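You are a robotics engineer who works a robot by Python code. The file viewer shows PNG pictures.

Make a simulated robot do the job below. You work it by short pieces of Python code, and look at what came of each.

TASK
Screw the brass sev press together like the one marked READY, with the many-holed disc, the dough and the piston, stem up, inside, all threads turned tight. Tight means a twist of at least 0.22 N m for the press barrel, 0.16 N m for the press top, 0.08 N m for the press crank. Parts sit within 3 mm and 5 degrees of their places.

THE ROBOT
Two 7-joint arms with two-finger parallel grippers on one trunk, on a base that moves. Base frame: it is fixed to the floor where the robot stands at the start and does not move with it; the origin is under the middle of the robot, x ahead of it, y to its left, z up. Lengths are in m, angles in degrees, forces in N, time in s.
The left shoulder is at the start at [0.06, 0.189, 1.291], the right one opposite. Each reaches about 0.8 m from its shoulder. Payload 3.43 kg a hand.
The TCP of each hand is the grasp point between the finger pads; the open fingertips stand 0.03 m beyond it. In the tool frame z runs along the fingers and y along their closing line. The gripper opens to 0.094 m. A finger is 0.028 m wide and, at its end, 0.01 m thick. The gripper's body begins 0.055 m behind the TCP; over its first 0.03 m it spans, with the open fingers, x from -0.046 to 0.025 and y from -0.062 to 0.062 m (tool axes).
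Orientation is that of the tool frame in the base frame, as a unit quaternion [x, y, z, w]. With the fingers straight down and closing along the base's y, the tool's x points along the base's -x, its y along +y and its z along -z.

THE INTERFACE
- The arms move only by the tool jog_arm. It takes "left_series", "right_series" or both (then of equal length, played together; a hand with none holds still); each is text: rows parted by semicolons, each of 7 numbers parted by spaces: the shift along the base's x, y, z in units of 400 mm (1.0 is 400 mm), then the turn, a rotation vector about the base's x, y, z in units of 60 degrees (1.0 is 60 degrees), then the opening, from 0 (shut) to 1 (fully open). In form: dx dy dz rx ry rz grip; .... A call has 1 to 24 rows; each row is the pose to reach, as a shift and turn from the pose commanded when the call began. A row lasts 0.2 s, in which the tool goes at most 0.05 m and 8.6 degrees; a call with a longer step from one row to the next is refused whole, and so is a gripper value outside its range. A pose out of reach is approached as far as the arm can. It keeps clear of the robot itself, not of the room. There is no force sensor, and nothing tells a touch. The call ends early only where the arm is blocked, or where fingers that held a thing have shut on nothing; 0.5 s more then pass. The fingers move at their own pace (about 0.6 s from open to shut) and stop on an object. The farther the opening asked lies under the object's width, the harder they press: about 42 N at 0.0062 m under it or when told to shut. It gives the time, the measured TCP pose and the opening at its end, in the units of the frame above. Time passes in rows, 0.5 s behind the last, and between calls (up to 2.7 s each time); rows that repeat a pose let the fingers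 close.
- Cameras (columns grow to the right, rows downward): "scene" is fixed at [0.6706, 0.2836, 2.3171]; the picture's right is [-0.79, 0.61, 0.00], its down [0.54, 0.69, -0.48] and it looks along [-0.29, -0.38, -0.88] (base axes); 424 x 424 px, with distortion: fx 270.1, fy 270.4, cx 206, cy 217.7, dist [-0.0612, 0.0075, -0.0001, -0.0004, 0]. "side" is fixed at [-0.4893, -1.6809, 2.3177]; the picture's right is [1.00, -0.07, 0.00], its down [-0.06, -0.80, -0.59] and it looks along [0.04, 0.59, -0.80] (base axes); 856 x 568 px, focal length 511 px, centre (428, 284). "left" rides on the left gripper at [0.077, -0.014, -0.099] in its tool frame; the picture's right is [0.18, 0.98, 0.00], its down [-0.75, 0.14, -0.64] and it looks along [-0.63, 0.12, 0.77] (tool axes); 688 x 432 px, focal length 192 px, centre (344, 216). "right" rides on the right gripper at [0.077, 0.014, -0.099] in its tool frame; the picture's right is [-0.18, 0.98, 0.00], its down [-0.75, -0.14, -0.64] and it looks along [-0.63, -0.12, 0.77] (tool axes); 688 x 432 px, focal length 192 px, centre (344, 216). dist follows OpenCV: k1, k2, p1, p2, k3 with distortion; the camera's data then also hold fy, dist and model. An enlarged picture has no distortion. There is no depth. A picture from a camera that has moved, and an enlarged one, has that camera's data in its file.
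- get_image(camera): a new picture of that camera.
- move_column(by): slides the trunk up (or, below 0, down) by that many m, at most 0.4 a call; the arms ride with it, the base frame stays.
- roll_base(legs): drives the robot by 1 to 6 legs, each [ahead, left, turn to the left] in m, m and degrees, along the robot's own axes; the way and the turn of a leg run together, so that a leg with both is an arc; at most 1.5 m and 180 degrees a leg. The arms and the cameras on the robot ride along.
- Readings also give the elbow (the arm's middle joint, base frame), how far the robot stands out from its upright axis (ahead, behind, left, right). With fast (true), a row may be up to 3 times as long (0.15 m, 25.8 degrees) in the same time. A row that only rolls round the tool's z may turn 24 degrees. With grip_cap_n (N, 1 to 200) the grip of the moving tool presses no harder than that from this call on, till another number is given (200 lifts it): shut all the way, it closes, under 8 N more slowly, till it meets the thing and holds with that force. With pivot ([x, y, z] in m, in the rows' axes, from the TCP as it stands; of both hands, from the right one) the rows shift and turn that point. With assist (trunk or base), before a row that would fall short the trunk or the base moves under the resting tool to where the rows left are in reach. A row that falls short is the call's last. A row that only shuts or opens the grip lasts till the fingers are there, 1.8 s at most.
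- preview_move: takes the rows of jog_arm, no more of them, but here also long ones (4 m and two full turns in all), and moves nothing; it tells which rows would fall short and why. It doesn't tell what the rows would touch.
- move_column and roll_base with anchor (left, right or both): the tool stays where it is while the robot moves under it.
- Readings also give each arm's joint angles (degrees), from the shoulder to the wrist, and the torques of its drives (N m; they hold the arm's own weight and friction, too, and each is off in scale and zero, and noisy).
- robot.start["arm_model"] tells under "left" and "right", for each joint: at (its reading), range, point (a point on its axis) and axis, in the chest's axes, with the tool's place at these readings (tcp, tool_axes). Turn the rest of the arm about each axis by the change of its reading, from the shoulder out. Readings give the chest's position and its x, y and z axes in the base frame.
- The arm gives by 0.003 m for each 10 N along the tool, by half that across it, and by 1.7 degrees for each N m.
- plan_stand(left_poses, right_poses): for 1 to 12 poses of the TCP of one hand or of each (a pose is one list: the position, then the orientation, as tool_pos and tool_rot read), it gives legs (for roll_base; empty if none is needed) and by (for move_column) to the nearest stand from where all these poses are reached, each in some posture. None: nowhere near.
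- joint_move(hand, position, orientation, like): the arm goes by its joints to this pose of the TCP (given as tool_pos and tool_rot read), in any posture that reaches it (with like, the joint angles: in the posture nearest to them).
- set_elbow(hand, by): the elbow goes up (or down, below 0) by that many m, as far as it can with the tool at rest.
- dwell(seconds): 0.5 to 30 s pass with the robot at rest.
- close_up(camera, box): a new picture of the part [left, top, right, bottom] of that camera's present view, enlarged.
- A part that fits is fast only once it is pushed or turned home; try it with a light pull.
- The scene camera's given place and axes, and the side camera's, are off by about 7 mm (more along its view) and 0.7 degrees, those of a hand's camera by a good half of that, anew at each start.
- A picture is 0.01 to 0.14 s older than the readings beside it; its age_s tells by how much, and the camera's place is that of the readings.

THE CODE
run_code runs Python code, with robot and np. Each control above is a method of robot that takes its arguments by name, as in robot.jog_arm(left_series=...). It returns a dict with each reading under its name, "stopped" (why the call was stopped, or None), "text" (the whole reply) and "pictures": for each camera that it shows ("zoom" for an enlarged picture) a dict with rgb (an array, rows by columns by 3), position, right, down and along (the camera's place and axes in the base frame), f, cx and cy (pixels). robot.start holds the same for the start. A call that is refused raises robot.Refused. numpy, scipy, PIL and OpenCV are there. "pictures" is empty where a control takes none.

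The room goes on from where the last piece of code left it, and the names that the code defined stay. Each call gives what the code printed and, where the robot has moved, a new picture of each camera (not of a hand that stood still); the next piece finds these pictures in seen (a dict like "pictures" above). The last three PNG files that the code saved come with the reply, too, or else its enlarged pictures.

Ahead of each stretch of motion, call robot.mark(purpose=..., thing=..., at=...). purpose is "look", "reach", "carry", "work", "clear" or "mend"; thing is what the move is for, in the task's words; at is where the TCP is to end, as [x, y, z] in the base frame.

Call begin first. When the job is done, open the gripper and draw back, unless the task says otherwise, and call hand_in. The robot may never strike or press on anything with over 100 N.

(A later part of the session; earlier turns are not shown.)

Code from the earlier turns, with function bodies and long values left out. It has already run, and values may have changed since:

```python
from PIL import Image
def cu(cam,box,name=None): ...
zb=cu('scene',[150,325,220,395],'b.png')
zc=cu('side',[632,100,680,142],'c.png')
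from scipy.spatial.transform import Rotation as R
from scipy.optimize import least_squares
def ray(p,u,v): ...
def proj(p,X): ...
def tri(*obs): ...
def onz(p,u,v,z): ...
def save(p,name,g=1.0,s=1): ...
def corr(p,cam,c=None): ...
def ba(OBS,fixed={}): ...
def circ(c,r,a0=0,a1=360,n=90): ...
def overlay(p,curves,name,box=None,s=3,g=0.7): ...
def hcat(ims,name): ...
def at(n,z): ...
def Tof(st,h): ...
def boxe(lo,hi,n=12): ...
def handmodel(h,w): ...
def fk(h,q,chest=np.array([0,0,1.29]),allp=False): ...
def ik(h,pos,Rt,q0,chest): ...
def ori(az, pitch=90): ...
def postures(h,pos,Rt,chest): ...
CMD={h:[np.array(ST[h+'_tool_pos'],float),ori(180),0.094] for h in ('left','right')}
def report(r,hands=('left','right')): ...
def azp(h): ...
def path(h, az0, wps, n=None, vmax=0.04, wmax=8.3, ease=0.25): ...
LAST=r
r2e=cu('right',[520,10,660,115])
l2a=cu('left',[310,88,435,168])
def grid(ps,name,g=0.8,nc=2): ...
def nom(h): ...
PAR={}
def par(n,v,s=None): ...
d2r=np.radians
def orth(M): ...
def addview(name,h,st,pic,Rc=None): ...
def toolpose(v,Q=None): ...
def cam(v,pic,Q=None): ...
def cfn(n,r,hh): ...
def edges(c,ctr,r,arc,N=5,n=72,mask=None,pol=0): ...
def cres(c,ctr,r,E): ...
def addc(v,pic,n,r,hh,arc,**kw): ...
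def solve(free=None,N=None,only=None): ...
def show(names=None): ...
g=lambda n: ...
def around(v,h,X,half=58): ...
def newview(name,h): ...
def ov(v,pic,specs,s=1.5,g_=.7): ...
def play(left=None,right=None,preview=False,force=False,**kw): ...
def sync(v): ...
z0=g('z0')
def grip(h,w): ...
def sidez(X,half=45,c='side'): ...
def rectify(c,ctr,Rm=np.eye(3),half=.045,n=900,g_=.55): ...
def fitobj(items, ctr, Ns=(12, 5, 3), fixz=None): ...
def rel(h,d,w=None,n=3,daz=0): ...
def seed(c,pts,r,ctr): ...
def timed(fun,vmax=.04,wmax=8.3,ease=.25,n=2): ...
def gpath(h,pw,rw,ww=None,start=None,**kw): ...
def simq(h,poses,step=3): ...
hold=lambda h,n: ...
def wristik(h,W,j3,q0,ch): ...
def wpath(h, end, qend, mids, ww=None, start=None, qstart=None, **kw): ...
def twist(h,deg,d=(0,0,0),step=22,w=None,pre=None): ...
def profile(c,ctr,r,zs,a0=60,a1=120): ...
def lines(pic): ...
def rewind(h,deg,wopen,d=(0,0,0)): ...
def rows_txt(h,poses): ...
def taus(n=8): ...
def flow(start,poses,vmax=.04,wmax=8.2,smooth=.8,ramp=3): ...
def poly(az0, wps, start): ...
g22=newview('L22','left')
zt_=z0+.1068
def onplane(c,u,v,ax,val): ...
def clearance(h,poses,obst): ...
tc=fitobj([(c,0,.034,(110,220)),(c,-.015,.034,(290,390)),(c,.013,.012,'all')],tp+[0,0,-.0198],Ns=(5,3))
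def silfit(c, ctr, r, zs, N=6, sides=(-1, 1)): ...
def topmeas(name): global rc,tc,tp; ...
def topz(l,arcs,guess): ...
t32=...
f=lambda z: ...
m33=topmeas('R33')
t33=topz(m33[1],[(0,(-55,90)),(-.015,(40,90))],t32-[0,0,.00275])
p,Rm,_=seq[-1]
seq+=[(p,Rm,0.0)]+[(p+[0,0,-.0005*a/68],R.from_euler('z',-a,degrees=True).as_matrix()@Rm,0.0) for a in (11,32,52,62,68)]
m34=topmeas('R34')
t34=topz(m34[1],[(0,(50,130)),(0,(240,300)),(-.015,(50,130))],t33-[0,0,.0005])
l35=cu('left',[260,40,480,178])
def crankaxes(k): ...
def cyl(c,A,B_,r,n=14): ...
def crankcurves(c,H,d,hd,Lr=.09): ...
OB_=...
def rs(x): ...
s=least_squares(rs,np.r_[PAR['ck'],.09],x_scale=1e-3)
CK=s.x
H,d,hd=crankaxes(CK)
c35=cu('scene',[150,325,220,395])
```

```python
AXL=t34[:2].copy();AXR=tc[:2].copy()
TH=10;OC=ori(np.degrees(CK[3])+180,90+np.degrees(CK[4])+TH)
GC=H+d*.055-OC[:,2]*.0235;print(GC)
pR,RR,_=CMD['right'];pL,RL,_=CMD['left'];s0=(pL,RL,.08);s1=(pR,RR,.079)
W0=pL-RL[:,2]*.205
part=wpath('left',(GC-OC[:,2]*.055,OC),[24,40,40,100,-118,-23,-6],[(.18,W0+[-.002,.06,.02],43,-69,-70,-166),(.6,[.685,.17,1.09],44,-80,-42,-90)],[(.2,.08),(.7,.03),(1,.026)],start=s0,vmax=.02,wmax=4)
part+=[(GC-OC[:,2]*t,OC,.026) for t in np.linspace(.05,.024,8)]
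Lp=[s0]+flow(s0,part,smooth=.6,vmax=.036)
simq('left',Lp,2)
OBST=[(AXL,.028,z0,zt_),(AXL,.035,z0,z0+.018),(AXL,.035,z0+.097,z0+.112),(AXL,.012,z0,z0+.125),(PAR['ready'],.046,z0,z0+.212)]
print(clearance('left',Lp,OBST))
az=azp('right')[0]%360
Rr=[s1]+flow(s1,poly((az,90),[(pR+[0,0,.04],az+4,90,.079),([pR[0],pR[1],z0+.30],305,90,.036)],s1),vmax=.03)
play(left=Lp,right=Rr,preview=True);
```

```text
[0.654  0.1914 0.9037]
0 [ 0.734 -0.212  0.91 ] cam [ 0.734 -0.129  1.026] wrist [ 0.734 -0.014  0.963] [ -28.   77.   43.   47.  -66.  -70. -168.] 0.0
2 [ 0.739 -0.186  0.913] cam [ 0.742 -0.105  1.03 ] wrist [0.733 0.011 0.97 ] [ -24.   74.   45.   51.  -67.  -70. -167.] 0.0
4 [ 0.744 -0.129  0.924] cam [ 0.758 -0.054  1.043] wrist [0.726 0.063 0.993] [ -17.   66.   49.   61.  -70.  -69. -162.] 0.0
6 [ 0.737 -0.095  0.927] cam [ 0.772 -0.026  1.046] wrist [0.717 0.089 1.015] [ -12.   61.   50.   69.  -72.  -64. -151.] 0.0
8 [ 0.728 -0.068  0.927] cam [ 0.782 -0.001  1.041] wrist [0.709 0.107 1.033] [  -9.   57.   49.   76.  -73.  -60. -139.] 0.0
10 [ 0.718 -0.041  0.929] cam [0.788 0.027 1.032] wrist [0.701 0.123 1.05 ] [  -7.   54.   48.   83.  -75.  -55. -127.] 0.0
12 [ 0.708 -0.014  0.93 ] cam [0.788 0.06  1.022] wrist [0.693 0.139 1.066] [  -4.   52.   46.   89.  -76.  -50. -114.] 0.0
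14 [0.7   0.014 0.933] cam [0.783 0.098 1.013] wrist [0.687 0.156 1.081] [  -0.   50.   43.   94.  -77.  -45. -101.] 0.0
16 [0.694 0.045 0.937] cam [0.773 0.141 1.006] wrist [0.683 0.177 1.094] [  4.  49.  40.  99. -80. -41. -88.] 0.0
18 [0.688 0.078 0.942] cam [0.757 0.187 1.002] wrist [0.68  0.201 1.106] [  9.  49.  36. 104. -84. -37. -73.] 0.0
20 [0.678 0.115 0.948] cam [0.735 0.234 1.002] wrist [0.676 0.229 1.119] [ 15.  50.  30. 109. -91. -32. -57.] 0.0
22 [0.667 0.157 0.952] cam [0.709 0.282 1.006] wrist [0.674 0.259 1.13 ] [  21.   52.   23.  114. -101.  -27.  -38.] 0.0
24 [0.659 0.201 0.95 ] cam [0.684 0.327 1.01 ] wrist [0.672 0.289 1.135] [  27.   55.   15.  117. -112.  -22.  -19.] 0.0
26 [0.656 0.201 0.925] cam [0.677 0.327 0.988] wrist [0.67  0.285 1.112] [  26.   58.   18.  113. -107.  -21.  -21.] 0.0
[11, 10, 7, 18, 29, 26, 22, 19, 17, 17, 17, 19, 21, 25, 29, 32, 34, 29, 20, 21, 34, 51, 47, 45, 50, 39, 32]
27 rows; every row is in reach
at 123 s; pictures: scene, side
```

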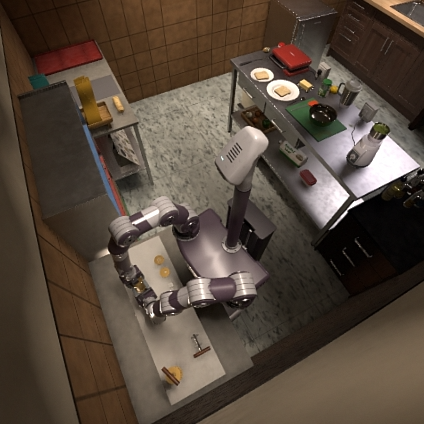

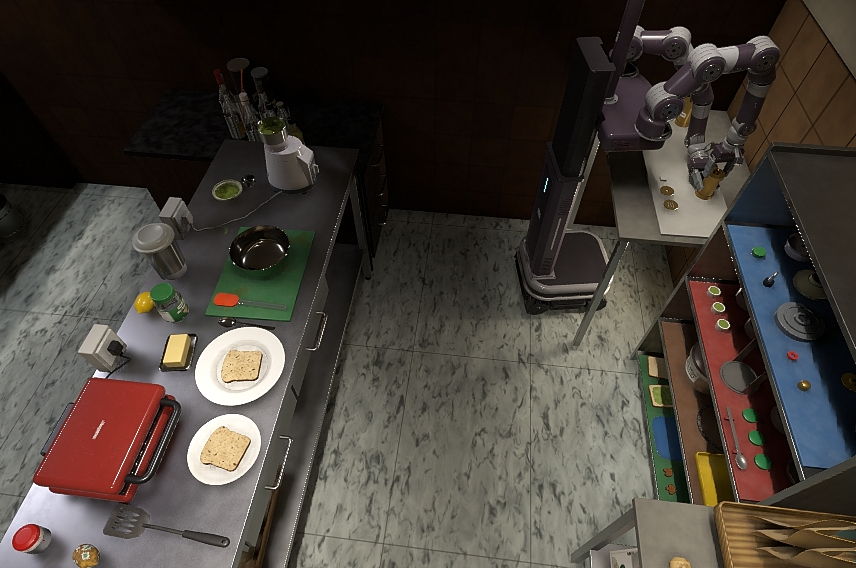

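```python
part=wpath('left',(GC-OC[:,2]*.055,OC),[24,40,40,100,-118,-23,-6],[(.18,W0+[-.003,.06,.02],43,-69,-70,-166),(.6,[.675,.17,1.105],44,-80,-42,-90)],[(.2,.08),(.7,.03),(1,.026)],start=s0,vmax=.02,wmax=4)
part+=[(GC-OC[:,2]*t,OC,.026) for t in np.linspace(.05,.024,8)]
Lp=[s0]+flow(s0,part,smooth=.6,vmax=.036);print(clearance('left',Lp,OBST))
robot.mark(purpose='reach',thing='press crank',at=list(GC))
play(left=Lp,right=Rr)
g36=newview('L36','left');f36=newview('R36','right')
l36=cu('left',[270,85,420,215]);c=cam('L36',l36)
Image.fromarray(ov('L36',l36,crankcurves(c,H,d,hd,CK[5]),2.2,.5)).save('a.png')
r36=cu('right',[280,80,396,153]);c=cam('R36',r36)
tcR=fitobj([(c,0,.034,'all'),(c,.013,.012,'all')],np.r_[AXR,z0+.112],Ns=(5,3));print(toolpose('R36')[0])
Image.fromarray(ov('R36',r36,[circ(tcR,.034),circ(tcR+[0,0,.013],.0055,n=30)],1.6,.5)).save('b.png')
```

```text
[11, 10, 7, 18, 29, 27, 25, 24, 24, 25, 28, 31, 35, 40, 44, 46, 47, 36, 26, 26, 37, 56, 48, 45, 50, 39, 32]
27 rows; every row is in reach
t 130.6 stopped: None
  left pos [0.6579 0.1987 0.923 ] err mm [ 2.2 -2.5 -2.5] rot err [-0.1 -0.2  0.1] w 0.0265 
     q [25.5, 57.2, 19.9, 111.6, -105.7, -20.9, -21.0] tau [-0.28, -12.43, -5.0, 0.86, -0.03, -0.39, 0.04]
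  right pos [ 0.7343 -0.2284  1.1599] err mm [ 1.   0.4 -0.5] rot err [-0.1  0.1 -0. ] w 0.0369 
     q [1.6, 7.8, 25.8, 110.9, -0.2, 35.5, -126.4] tau [0.31, -9.52, -7.95, -3.58, -0.01, 0.02, 0.01]
L36 pose-cmd mm [ 2.26 -1.52 -2.77]
R36 pose-cmd mm [ 1.03  1.22 -0.22]
   fit [ 734.63 -228.4   972.56] [(120, 0.42), (92, 0.26)]
[ 0.7343 -0.2276  1.1601]
at 131 s; pictures: scene, right, left, side, a.png, b.png
```

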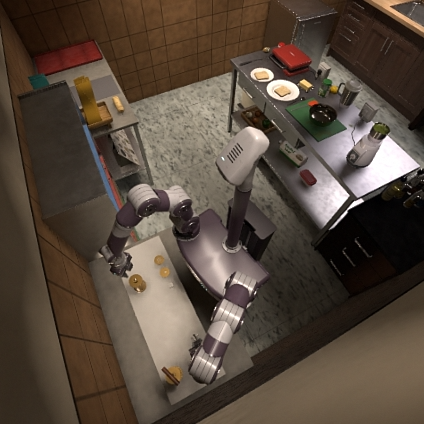

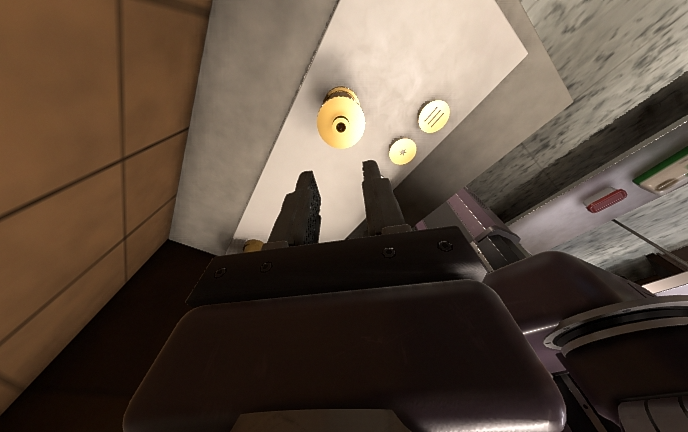

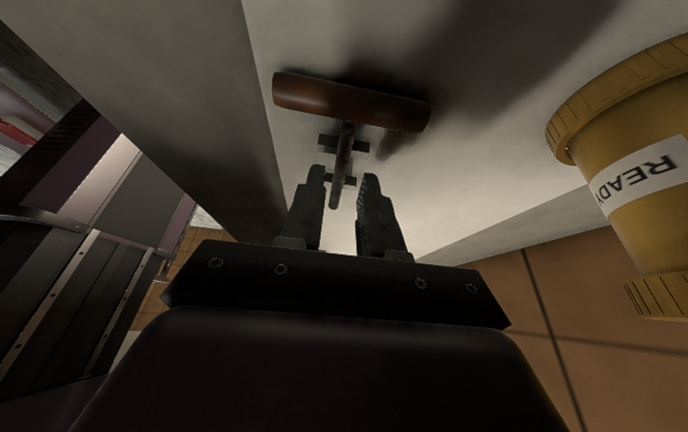

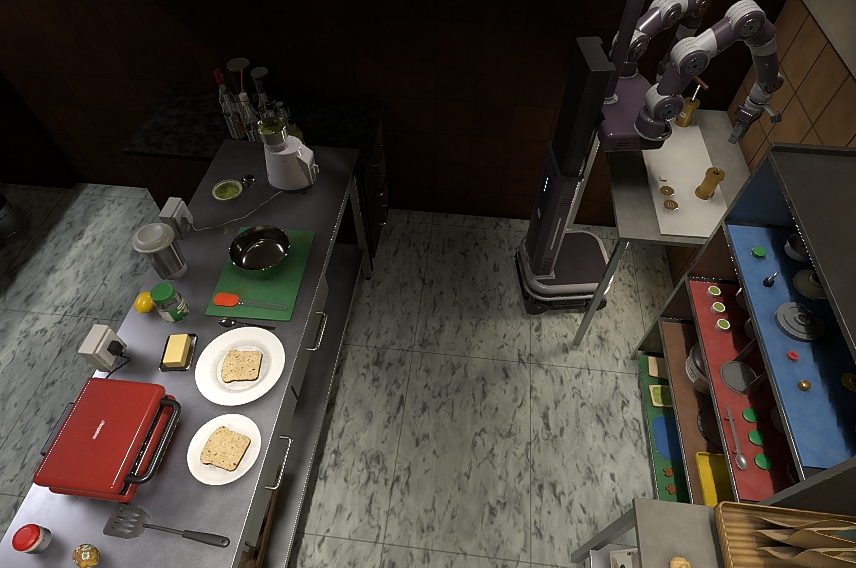

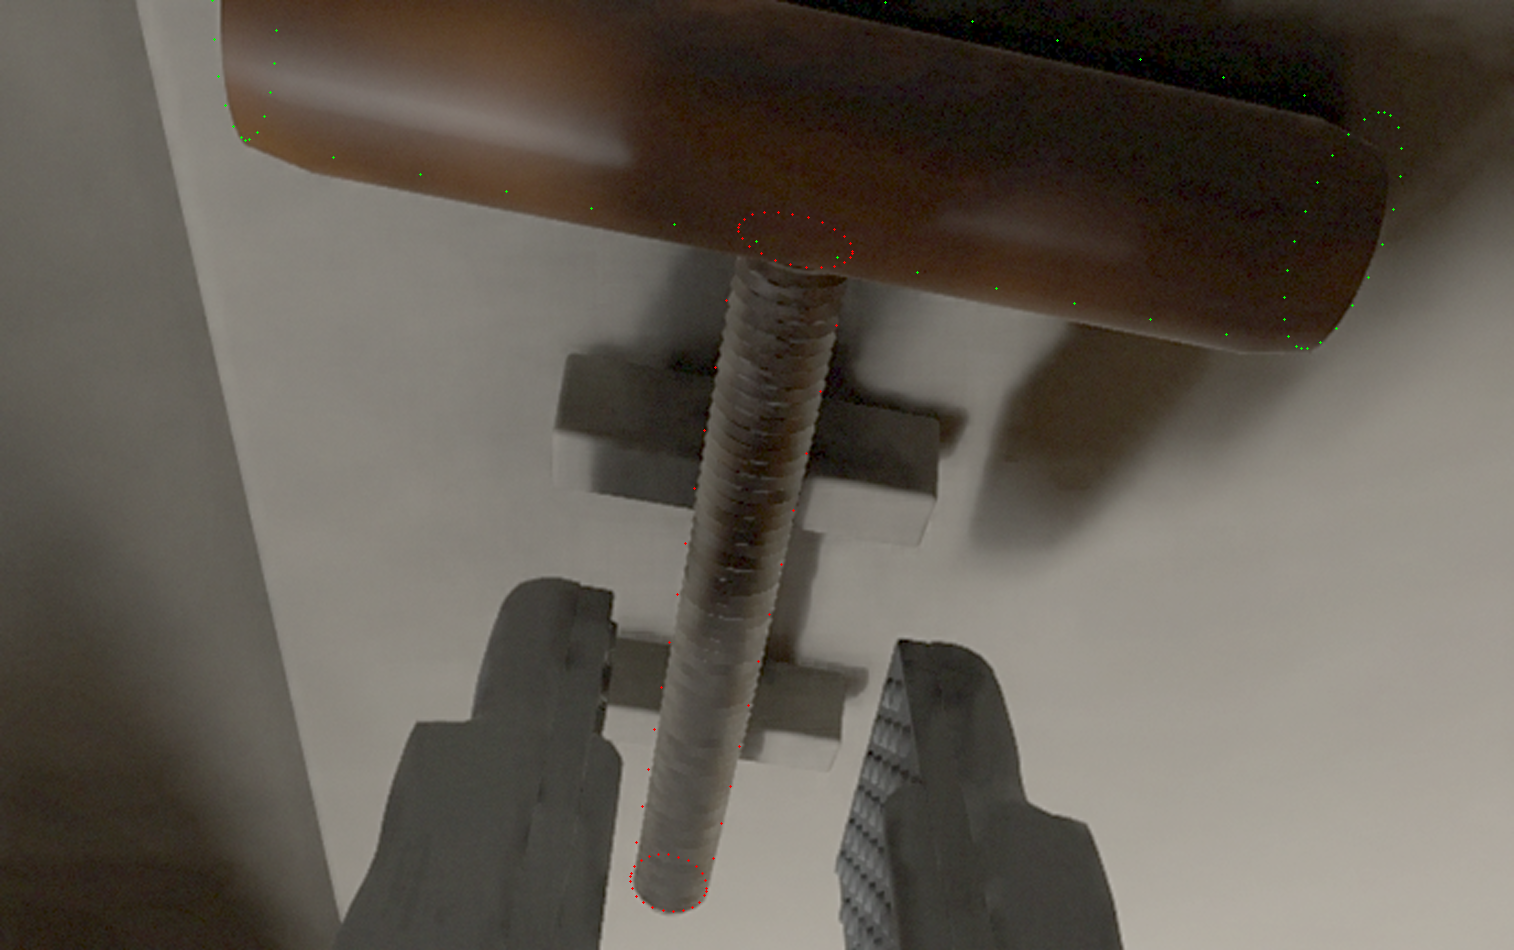

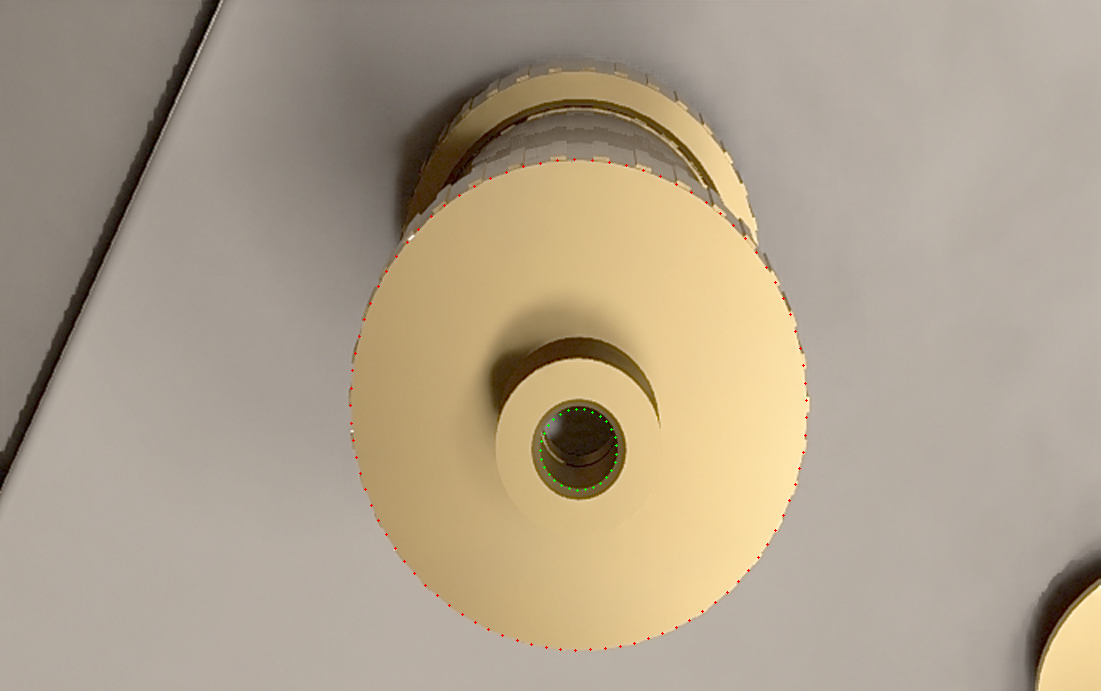

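```python
CMD['left'][0]=CMD['left'][0]+[.0014,-.0012,-.0022]
G=GC+[.0005,-.0005,.0008];s0=tuple(CMD['left'])
Lp=flow(s0,[(s0[0]+(G-s0[0])*t,OC,.026-.006*t) for t in np.linspace(.1,1,10)],vmax=.008,ramp=2)
play(left=Lp+[(G,OC,0.0)],grip_cap_n=30)
g37=newview('L37','left');l37=cu('left',[250,70,450,225]);c=cam('L37',l37)
Image.fromarray(ov('L37',l37,crankcurves(c,H,d,hd,CK[5]),2.2,.45)).save('a.png')
```

```text
6 rows; every row is in reach
t 133.0 stopped: None
  left pos [0.6561 0.1893 0.906 ] err mm [ 1.6 -1.6  1.5] rot err [-0.  -0.1  0.1] w 0.0081 
     q [23.8, 58.7, 23.3, 108.2, -100.0, -20.7, -25.4] tau [-0.36, -11.84, -4.76, 0.81, -0.08, -0.43, 0.04]
L37 pose-cmd mm [ 1.36 -0.6   1.53]
at 133 s; pictures: scene, left, side, a.png
```

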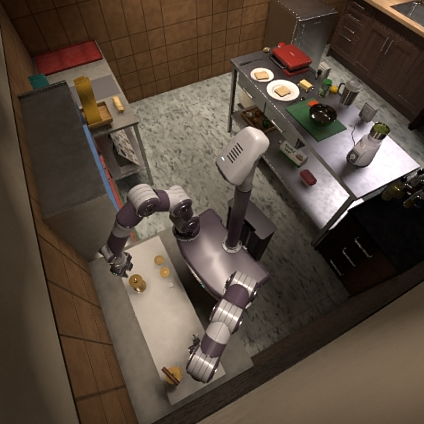

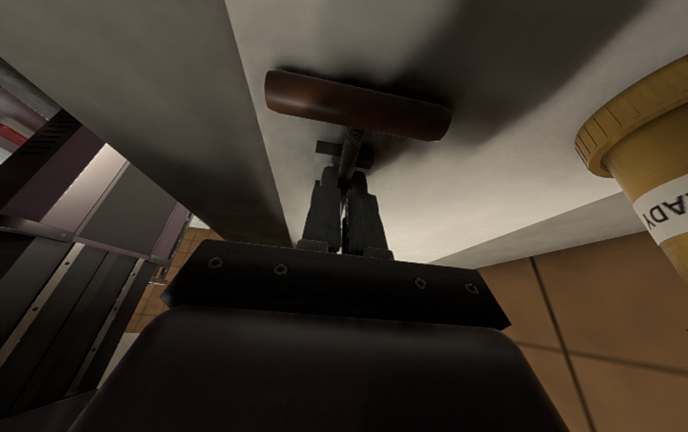

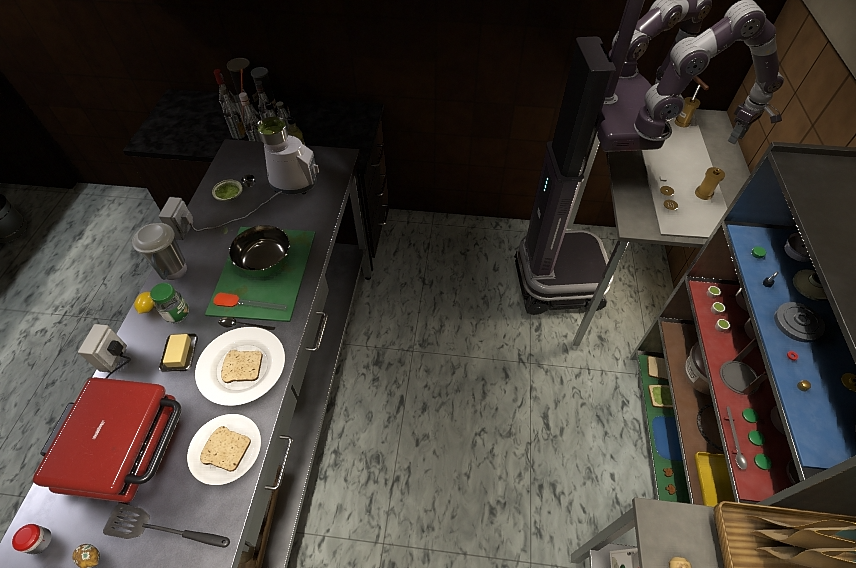

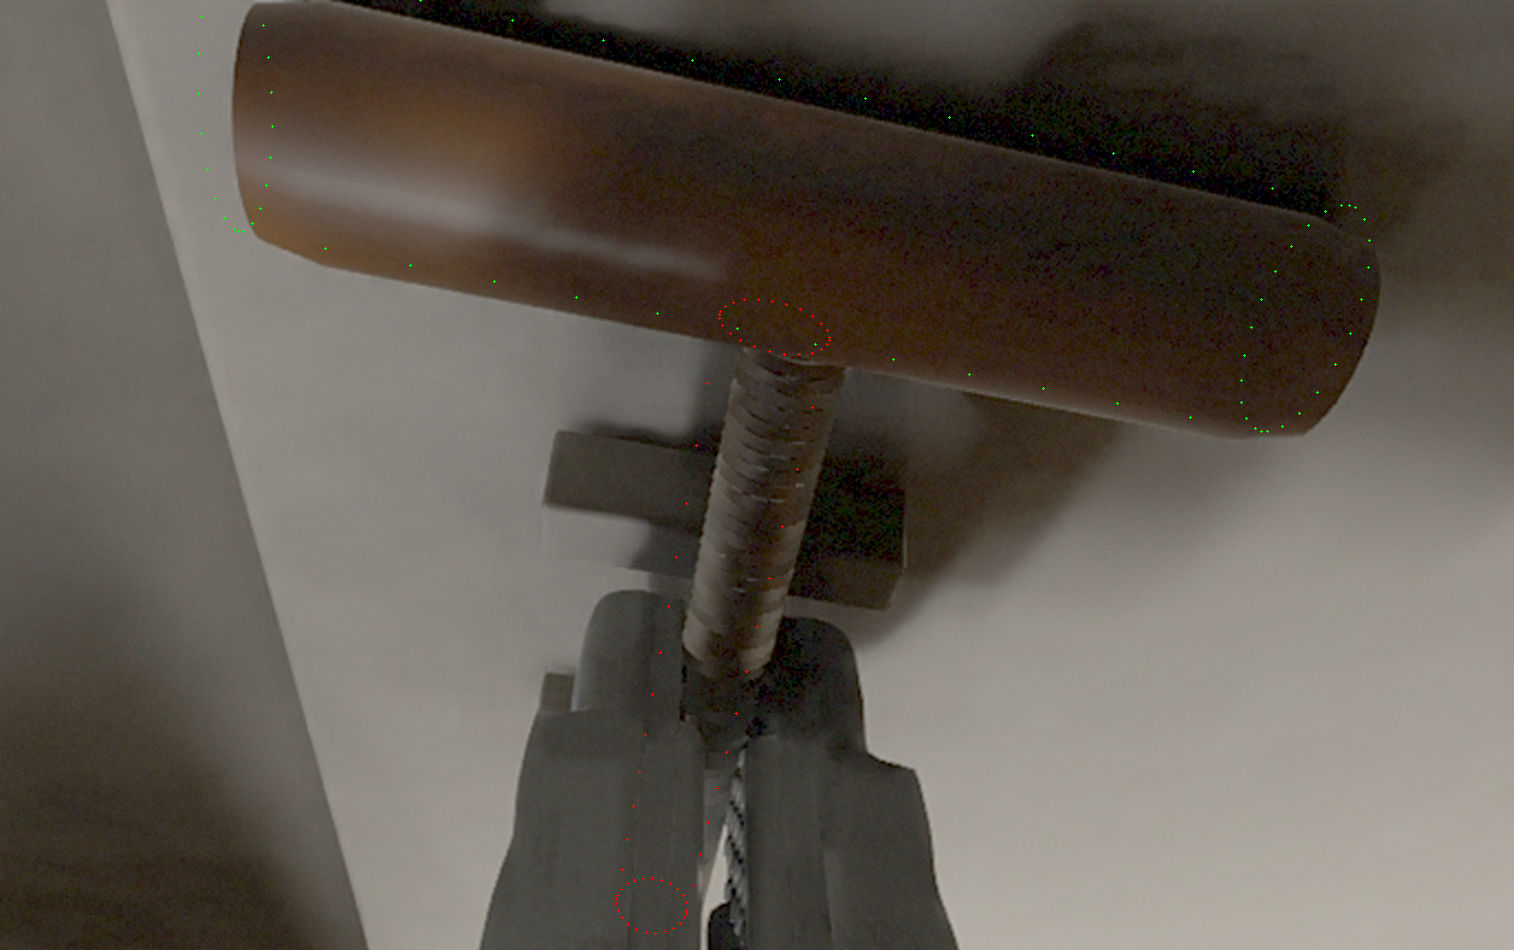

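```python
tl,tR=toolpose('L37');Ht=tR.T@(H-tl);Ht[1]=0;Ht[0]-=.001;dt=tR.T@d;dt[1]=0;dt/=np.linalg.norm(dt);tipt=Ht+dt*.0905
print(Ht,dt,tipt,np.degrees(np.arcsin(dt[2])))
OP=ori(-104,np.degrees(np.arcsin(dt[2])));BZ=z0+.125
PP=np.r_[AXL,BZ+.010]-OP@tipt;WP=PP-OP[:,2]*.205;print(PP,WP)
s0=tuple(CMD['left']);up=[(G+[0,.004*t,.04*t],OC,0.0) for t in np.linspace(.1,1,10)]
ch=np.array(LAST['chest position']);qs,_=ik('left',up[-1][0],OC,np.array(LAST['left_joint angles']),ch)
part=wpath('left',(PP+[0,0,.018],OP),[-24,55,45,60,-85,-75,-160],[(.5,[.69,.125,1.17],38,-85,-48,-100)],start=up[-1],qstart=qs,vmax=.02,wmax=4)
part=up+part+[(PP+[0,0,t],OP,0.0) for t in np.linspace(.016,0,8)]
Lp=flow(s0,part,smooth=.6,vmax=.03);simq('left',Lp,2)
print(clearance('left',Lp,OBST))
ckp=np.vstack([[Ht+dt*t for t in np.linspace(0,.0905,8)],[Ht+[0,t,0] for t in np.linspace(-.045,.045,7)]])
_hm=handmodel
handmodel=lambda h,w:[ckp]
print(clearance('left',Lp,OBST+[(AXR,.04,1.128,1.4)]));handmodel=_hm
play(left=Lp,preview=True);
```

```text
[0.0548 0.     0.0158] [-0.9848  0.      0.1737] [-0.0343  0.      0.0315] 10.00046646133912
[ 0.7409 -0.2063  1.0346] [ 0.7897 -0.0104  1.0702]
0 [0.654 0.191 0.911] cam [0.676 0.317 0.974] wrist [0.669 0.275 1.098] [  24.   58.   22.  109. -102.  -21.  -24.] 0.0
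2 [0.655 0.182 0.95 ] cam [0.684 0.308 1.01 ] wrist [0.669 0.27  1.135] [  23.   52.   21.  116. -105.  -22.  -24.] 0.0
4 [0.659 0.145 0.97 ] cam [0.707 0.266 1.025] wrist [0.67  0.244 1.149] [  18.   46.   26.  116. -101.  -27.  -38.] 0.0
6 [0.665 0.109 0.985] cam [0.73  0.222 1.041] wrist [0.673 0.218 1.158] [ 13.  41.  30. 115. -96. -31. -52.] 0.0
8 [0.672 0.073 0.998] cam [0.75  0.176 1.058] wrist [0.676 0.193 1.164] [  7.  38.  34. 113. -92. -35. -65.] 0.0
10 [0.679 0.038 1.01 ] cam [0.765 0.128 1.077] wrist [0.68  0.169 1.168] [  2.  35.  38. 111. -89. -40. -77.] 0.0
12 [0.683 0.003 1.022] cam [0.774 0.082 1.098] wrist [0.685 0.146 1.17 ] [ -3.  33.  40. 108. -87. -44. -89.] 0.0
14 [ 0.683 -0.03   1.034] cam [0.775 0.037 1.119] wrist [0.691 0.123 1.17 ] [  -7.   32.   42.  105.  -86.  -48. -100.] 0.0
16 [ 0.685 -0.064  1.044] cam [ 0.772 -0.005  1.139] wrist [0.699 0.1   1.167] [ -12.   32.   44.  101.  -86.  -53. -110.] 0.0
18 [ 0.691 -0.096  1.051] cam [ 0.769 -0.041  1.155] wrist [0.712 0.077 1.159] [ -15.   34.   45.   96.  -85.  -58. -121.] 0.0
20 [ 0.7   -0.128  1.055] cam [ 0.766 -0.07   1.167] wrist [0.728 0.053 1.146] [ -18.   38.   45.   88.  -85.  -63. -131.] 0.0
22 [ 0.714 -0.159  1.056] cam [ 0.764 -0.093  1.171] wrist [0.748 0.03  1.128] [ -21.   43.   44.   80.  -85.  -68. -142.] 0.0
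24 [ 0.729 -0.187  1.055] cam [ 0.763 -0.108  1.168] wrist [0.771 0.007 1.106] [ -23.   50.   43.   70.  -84.  -73. -152.] 0.0
26 [ 0.74  -0.205  1.041] cam [ 0.763 -0.116  1.149] wrist [ 0.788 -0.009  1.078] [ -24.   59.   40.   61.  -84.  -77. -158.] 0.0
27 [ 0.741 -0.206  1.035] cam [ 0.763 -0.116  1.142] wrist [ 0.79 -0.01  1.07] [ -24.   60.   40.   59.  -84.  -77. -159.] 0.0
[17, 34, 51, 52, 59, 53, 38, 30, 33, 42, 53, 71, 91, 112, 130, 135, 123, 110, 98, 89, 78, 67, 60, 51, 47, 45, 36, 30]
[13, 30, 49, 56, 62, 67, 73, 78, 85, 91, 99, 107, 116, 126, 125, 104, 85, 68, 54, 43, 33, 26, 20, 18, 19, 23, 16, 10]
28 rows; every row is in reach
at 133 s; pictures: scene, side
```

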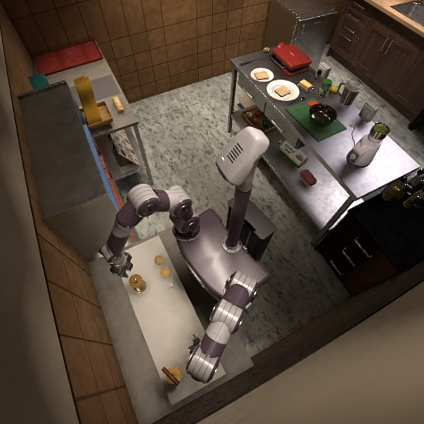

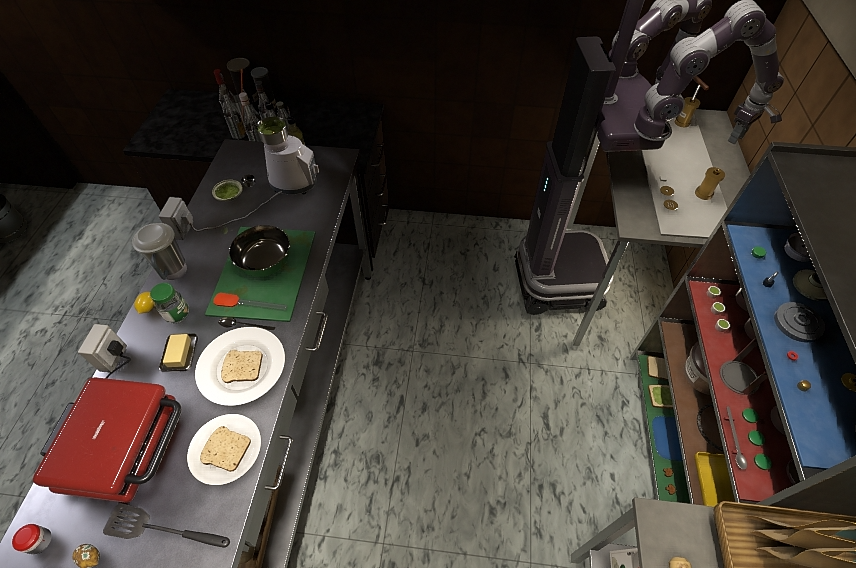

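```python
part=wpath('left',(PP+[0,0,.008],OP),[-24,55,45,60,-85,-75,-160],[(.5,[.69,.125,1.16],38,-85,-48,-100)],start=up[-1],qstart=qs,vmax=.02,wmax=4)
part=up+part+[(PP+[0,0,t],OP,0.0) for t in np.linspace(.007,0,8)]
Lp=flow(s0,part,smooth=.6,vmax=.03)
handmodel=lambda h,w:[ckp]
print(clearance('left',Lp,OBST+[(AXR,.04,1.128,1.4)]));handmodel=_hm
robot.mark(purpose='carry',thing='press crank',at=list(PP-[0,0,.016]))
play(left=Lp)
def crankviews(n):
    global r38,s38,c38,l38
    newview('L'+n,'left');newview('R'+n,'right')
    r38=cu('right',[280,92,396,165]);s38=sidez(np.r_[AXL,BZ+.035],40);c38=sidez(np.r_[AXL,BZ+.03],25,'scene');l38=cu('left',[250,70,450,240])
crankviews('38')
tl,tR=toolpose('L38');Hw=tl+tR@Ht;dw=tR@dt;hw=tR[:,1];print('tip',Hw+dw*.0905,dw)
def cov(v,p,s): return ov(v,p,crankcurves(cam(v,p),Hw,dw,hw,.0905)+[circ(tcR,.034),circ(tcR+[0,0,.013],.012,n=40)],s,.55)
Image.fromarray(cov('R38',r38,2.2)).save('a.png');hcat([cov('side',s38,1.6)[:,300:1100],cov('scene',c38,2.1)],'b.png');Image.fromarray(cov('L38',l38,1.6)).save('c.png')
```

```text
[13, 30, 48, 55, 59, 63, 68, 72, 77, 83, 90, 97, 106, 115, 126, 110, 92, 75, 61, 50, 41, 34, 30, 28, 26, 17, 13, 10]
28 rows; every row is in reach
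t 140.5 stopped: None
  left pos [ 0.7409 -0.2071  1.036 ] err mm [ 0.  -0.8  1.4] rot err [-0.   0.3  0.1] w 0.0081 
     q [-24.1, 60.0, 39.8, 59.6, -84.2, -77.2, -159.0] tau [0.12, -15.62, -7.59, -2.48, 0.45, -1.13, -0.03]
L38 pose-cmd mm [ 0.91 -0.56  1.05]
R38 pose-cmd mm [1.23 0.02 0.28]
tip [ 0.7356 -0.2312  0.9964] [-0.0029 -0.0001 -1.    ]
at 141 s; pictures: scene, left, side, a.png, b.png, c.png
```

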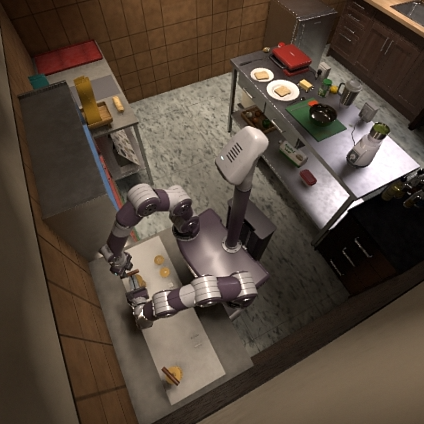

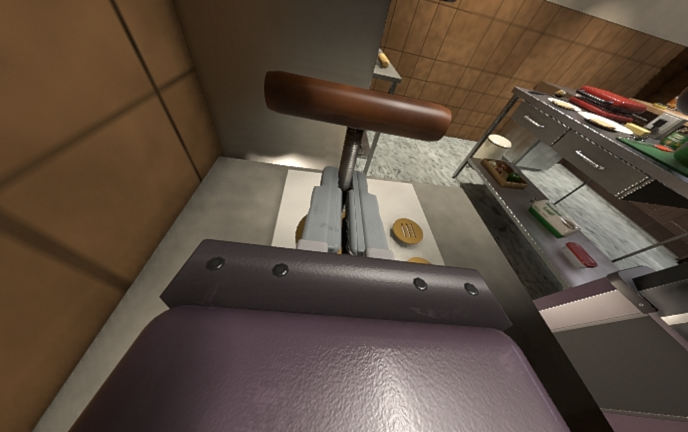

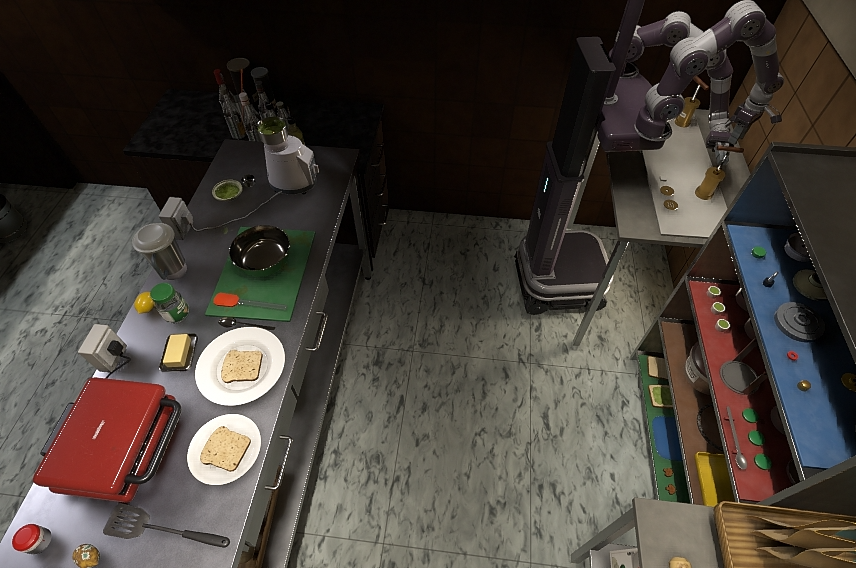

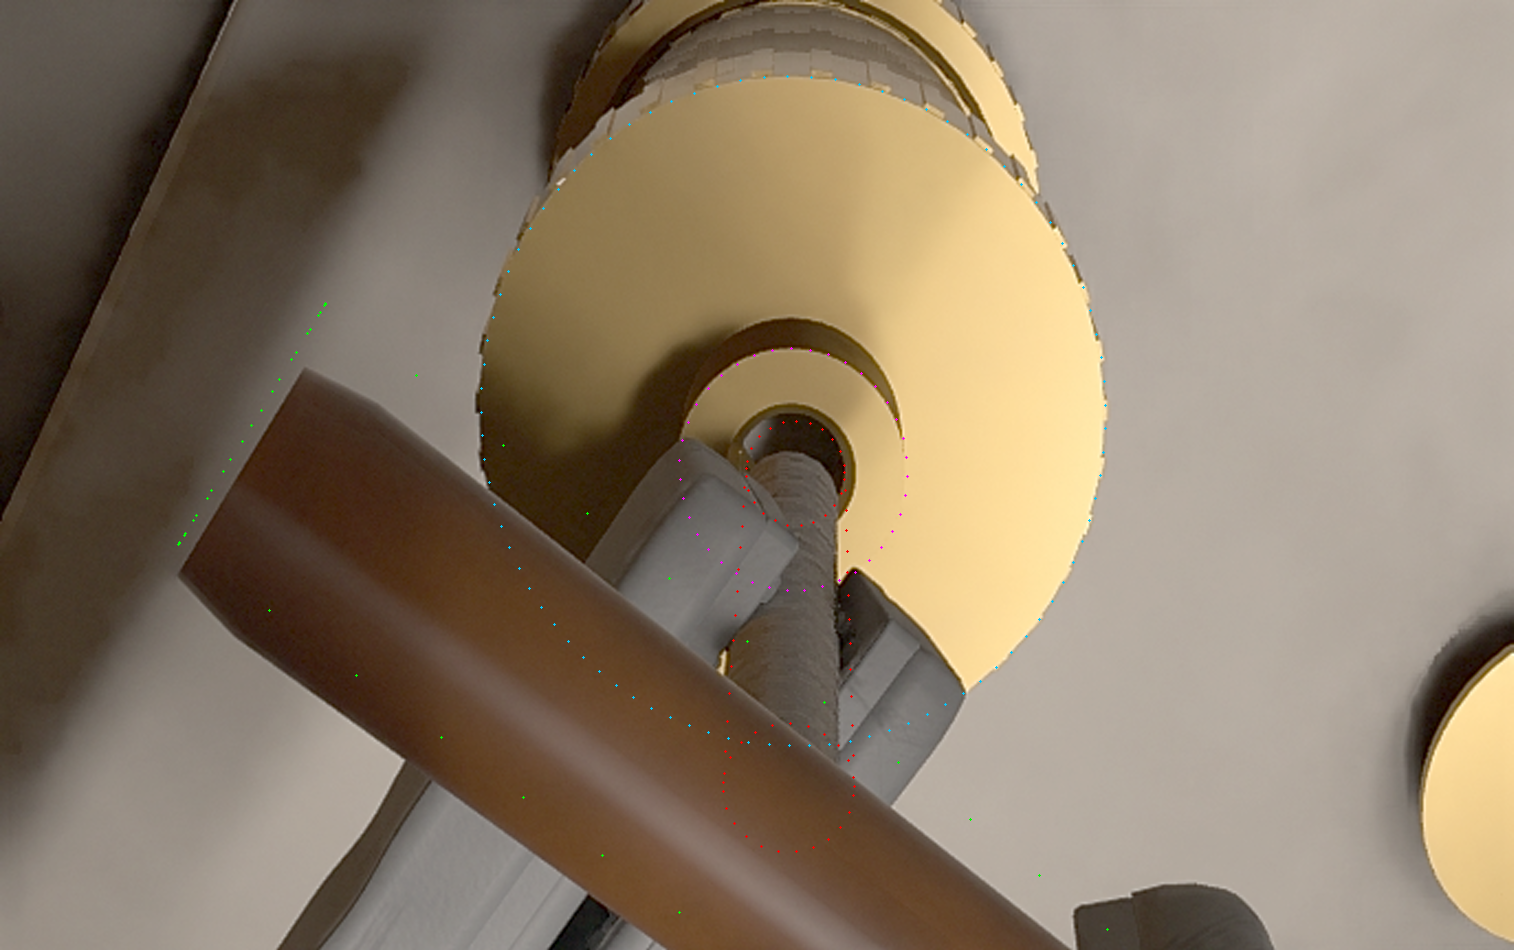

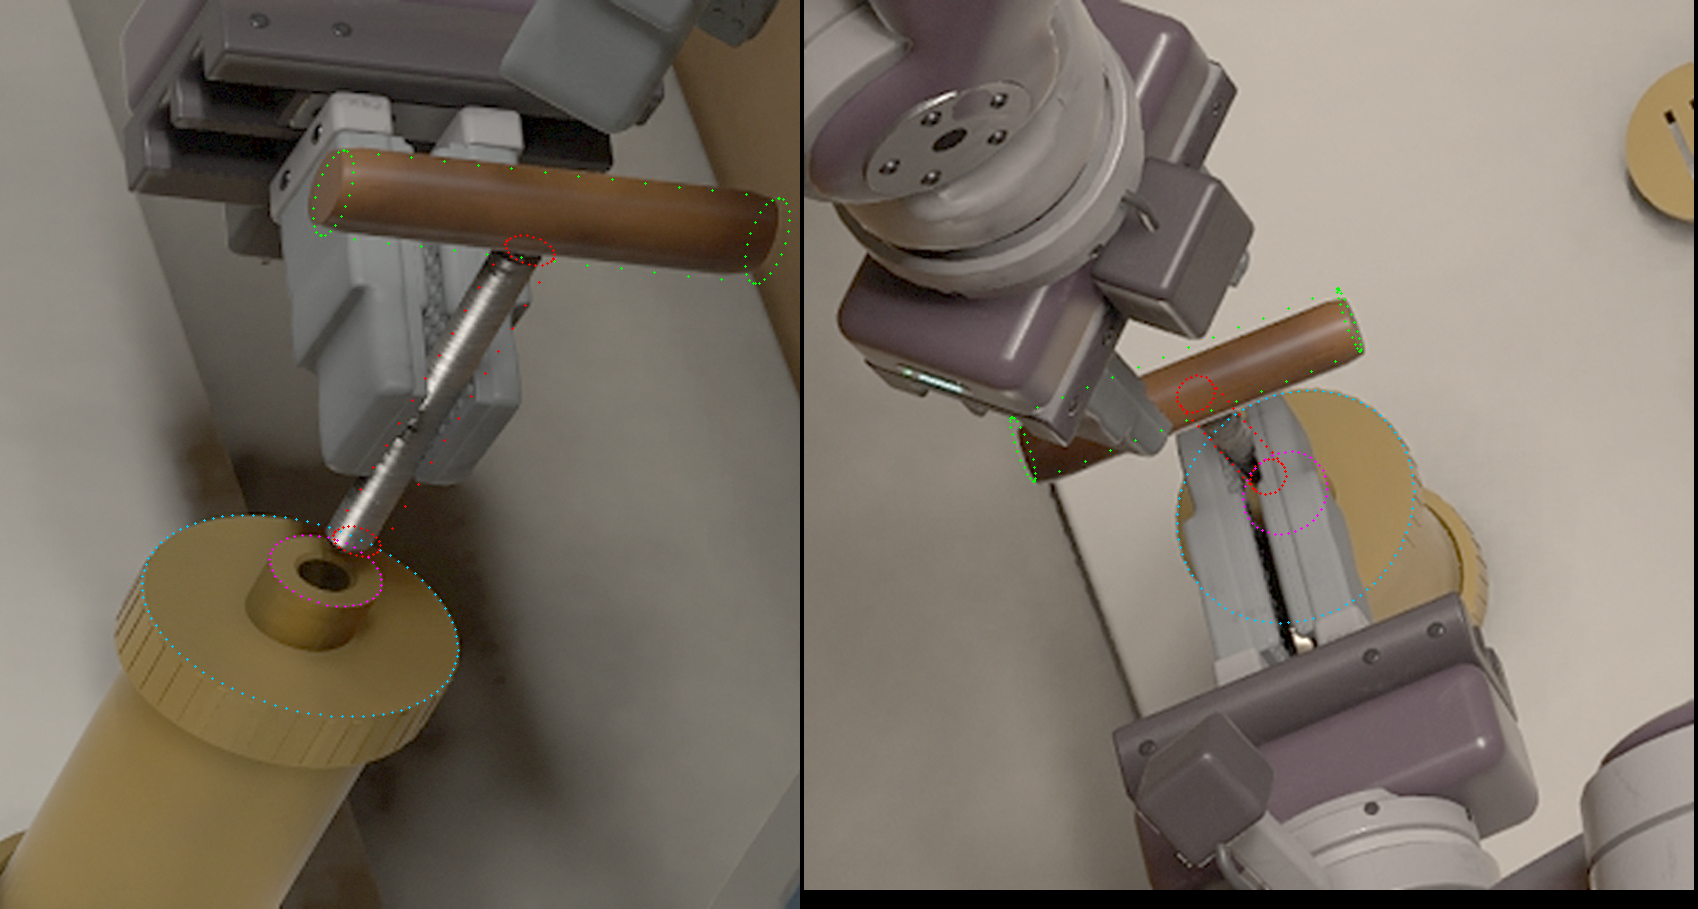

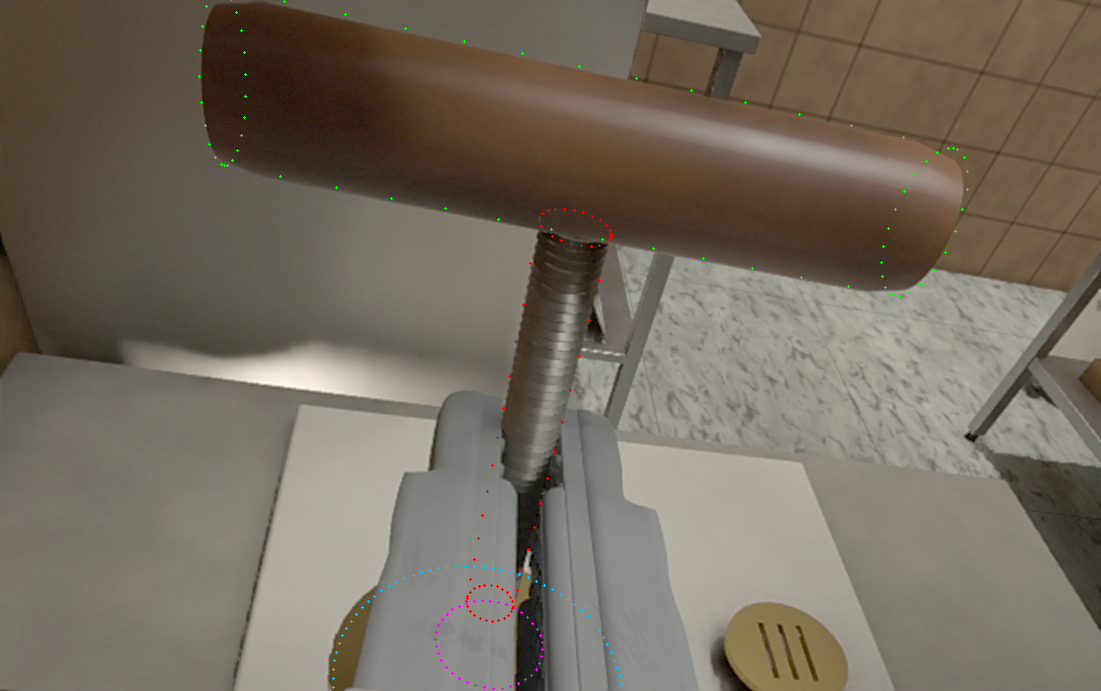

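```python
cR,cS,cC=cam('R38',r38),cam('side',s38),cam('scene',c38)
hole,e=tri((cR,792/2.2,470/2.2),(cS,624/1.6,571/1.6));print('hole',hole,e)
tip,e=tri((cR,792/2.2,500/2.2),(cS,647/1.6,540/1.6));print('tip',tip,e,(tip-hole)*1000)
hb,e=tri((cR,243/2.2,471/2.2),(cS,1061/1.6,237/1.6));print('hb',hb,e)
hb2,e=tri((cC,222/2.1,455/2.1),(cS,1061/1.6,237/1.6));print('hb2',hb2,e)
ha,e=tri((cC,547/2.1,328/2.1),(cS,628/1.6,190/1.6));print('ha',ha,e)
hc=hb+(ha-hb2)/2;print('handle centre',hc,(hc-tip)*1000,np.degrees(np.arctan2(*(hb2-ha)[[1,0]])),np.linalg.norm(hb2-ha))
m1=onz(cR,(492+355)/2/2.2,(492+722)/2/2.2,hb[2]);m2=onz(cR,(890+720)/2/2.2,(808+990)/2/2.2,hb[2]);print(m1,m2)
```

```text
hole [ 0.7347 -0.2283  0.9851] [0.0003, 0.0003]
tip [ 0.7349 -0.2286  0.9949] [0.0002, 0.0002] [ 0.2208 -0.283   9.7334]
hb [ 0.7796 -0.2391  1.0858] [0.0004, 0.0004]
hb2 [ 0.7795 -0.2402  1.0864] [0.0003, 0.0003]
ha [ 0.6927 -0.2183  1.0862] [0.0003, 0.0003]
handle centre [ 0.7362 -0.2281  1.0857] [ 1.2921  0.4723 90.8578] -14.19482738904304 0.08955859372938339
[ 0.7655 -0.2353  1.0858] [ 0.7325 -0.2269  1.0858]
at 141 s; pictures: none, as the robot has not moved
```

```python
pL,RL,_=CMD['left'];tipc=pL+RL@tipt
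Rn=R.from_rotvec(d2r([.2,-.6,0])).as_matrix()@RL
seq=[]
for f_,dz in ((.4,-.002),(.8,-.0055),(1,-.009),(1,-.012),(1,-.0142),(1,-.0152)):
    Rk=R.from_rotvec(d2r([.2*f_,-.6*f_,0])).as_matrix()@RL;seq.append((tipc+[-.0002*f_,.0002*f_,dz]-Rk@tipt,Rk,0.0))
play(left=seq)
crankviews('39')
Hw=np.r_[hole[:2],hc[2]-.0152];dw=np.array([0,0,-1.]);hw=(hb2-ha)/np.linalg.norm(hb2-ha)
Image.fromarray(cov('R39',r38,2.2)).save('a.png');hcat([cov('side',s38,1.6)[:,300:1100],cov('scene',c38,2.1)],'b.png')
```

```text
6 rows; every row is in reach
t 141.8 stopped: None
  left pos [ 0.7401 -0.2075  1.0237] err mm [-0.2 -1.2  4.1] rot err [-0.   0.4 -0.1] w 0.0081 
     q [-24.1, 62.5, 39.4, 57.6, -84.2, -77.0, -159.5] tau [0.47, -11.01, -5.28, -1.89, 0.03, 0.64, -0.18]
L39 pose-cmd mm [ 0.87 -0.93  3.85]
R39 pose-cmd mm [1.35 1.04 0.53]
at 142 s; pictures: scene, left, side, a.png, b.png
```

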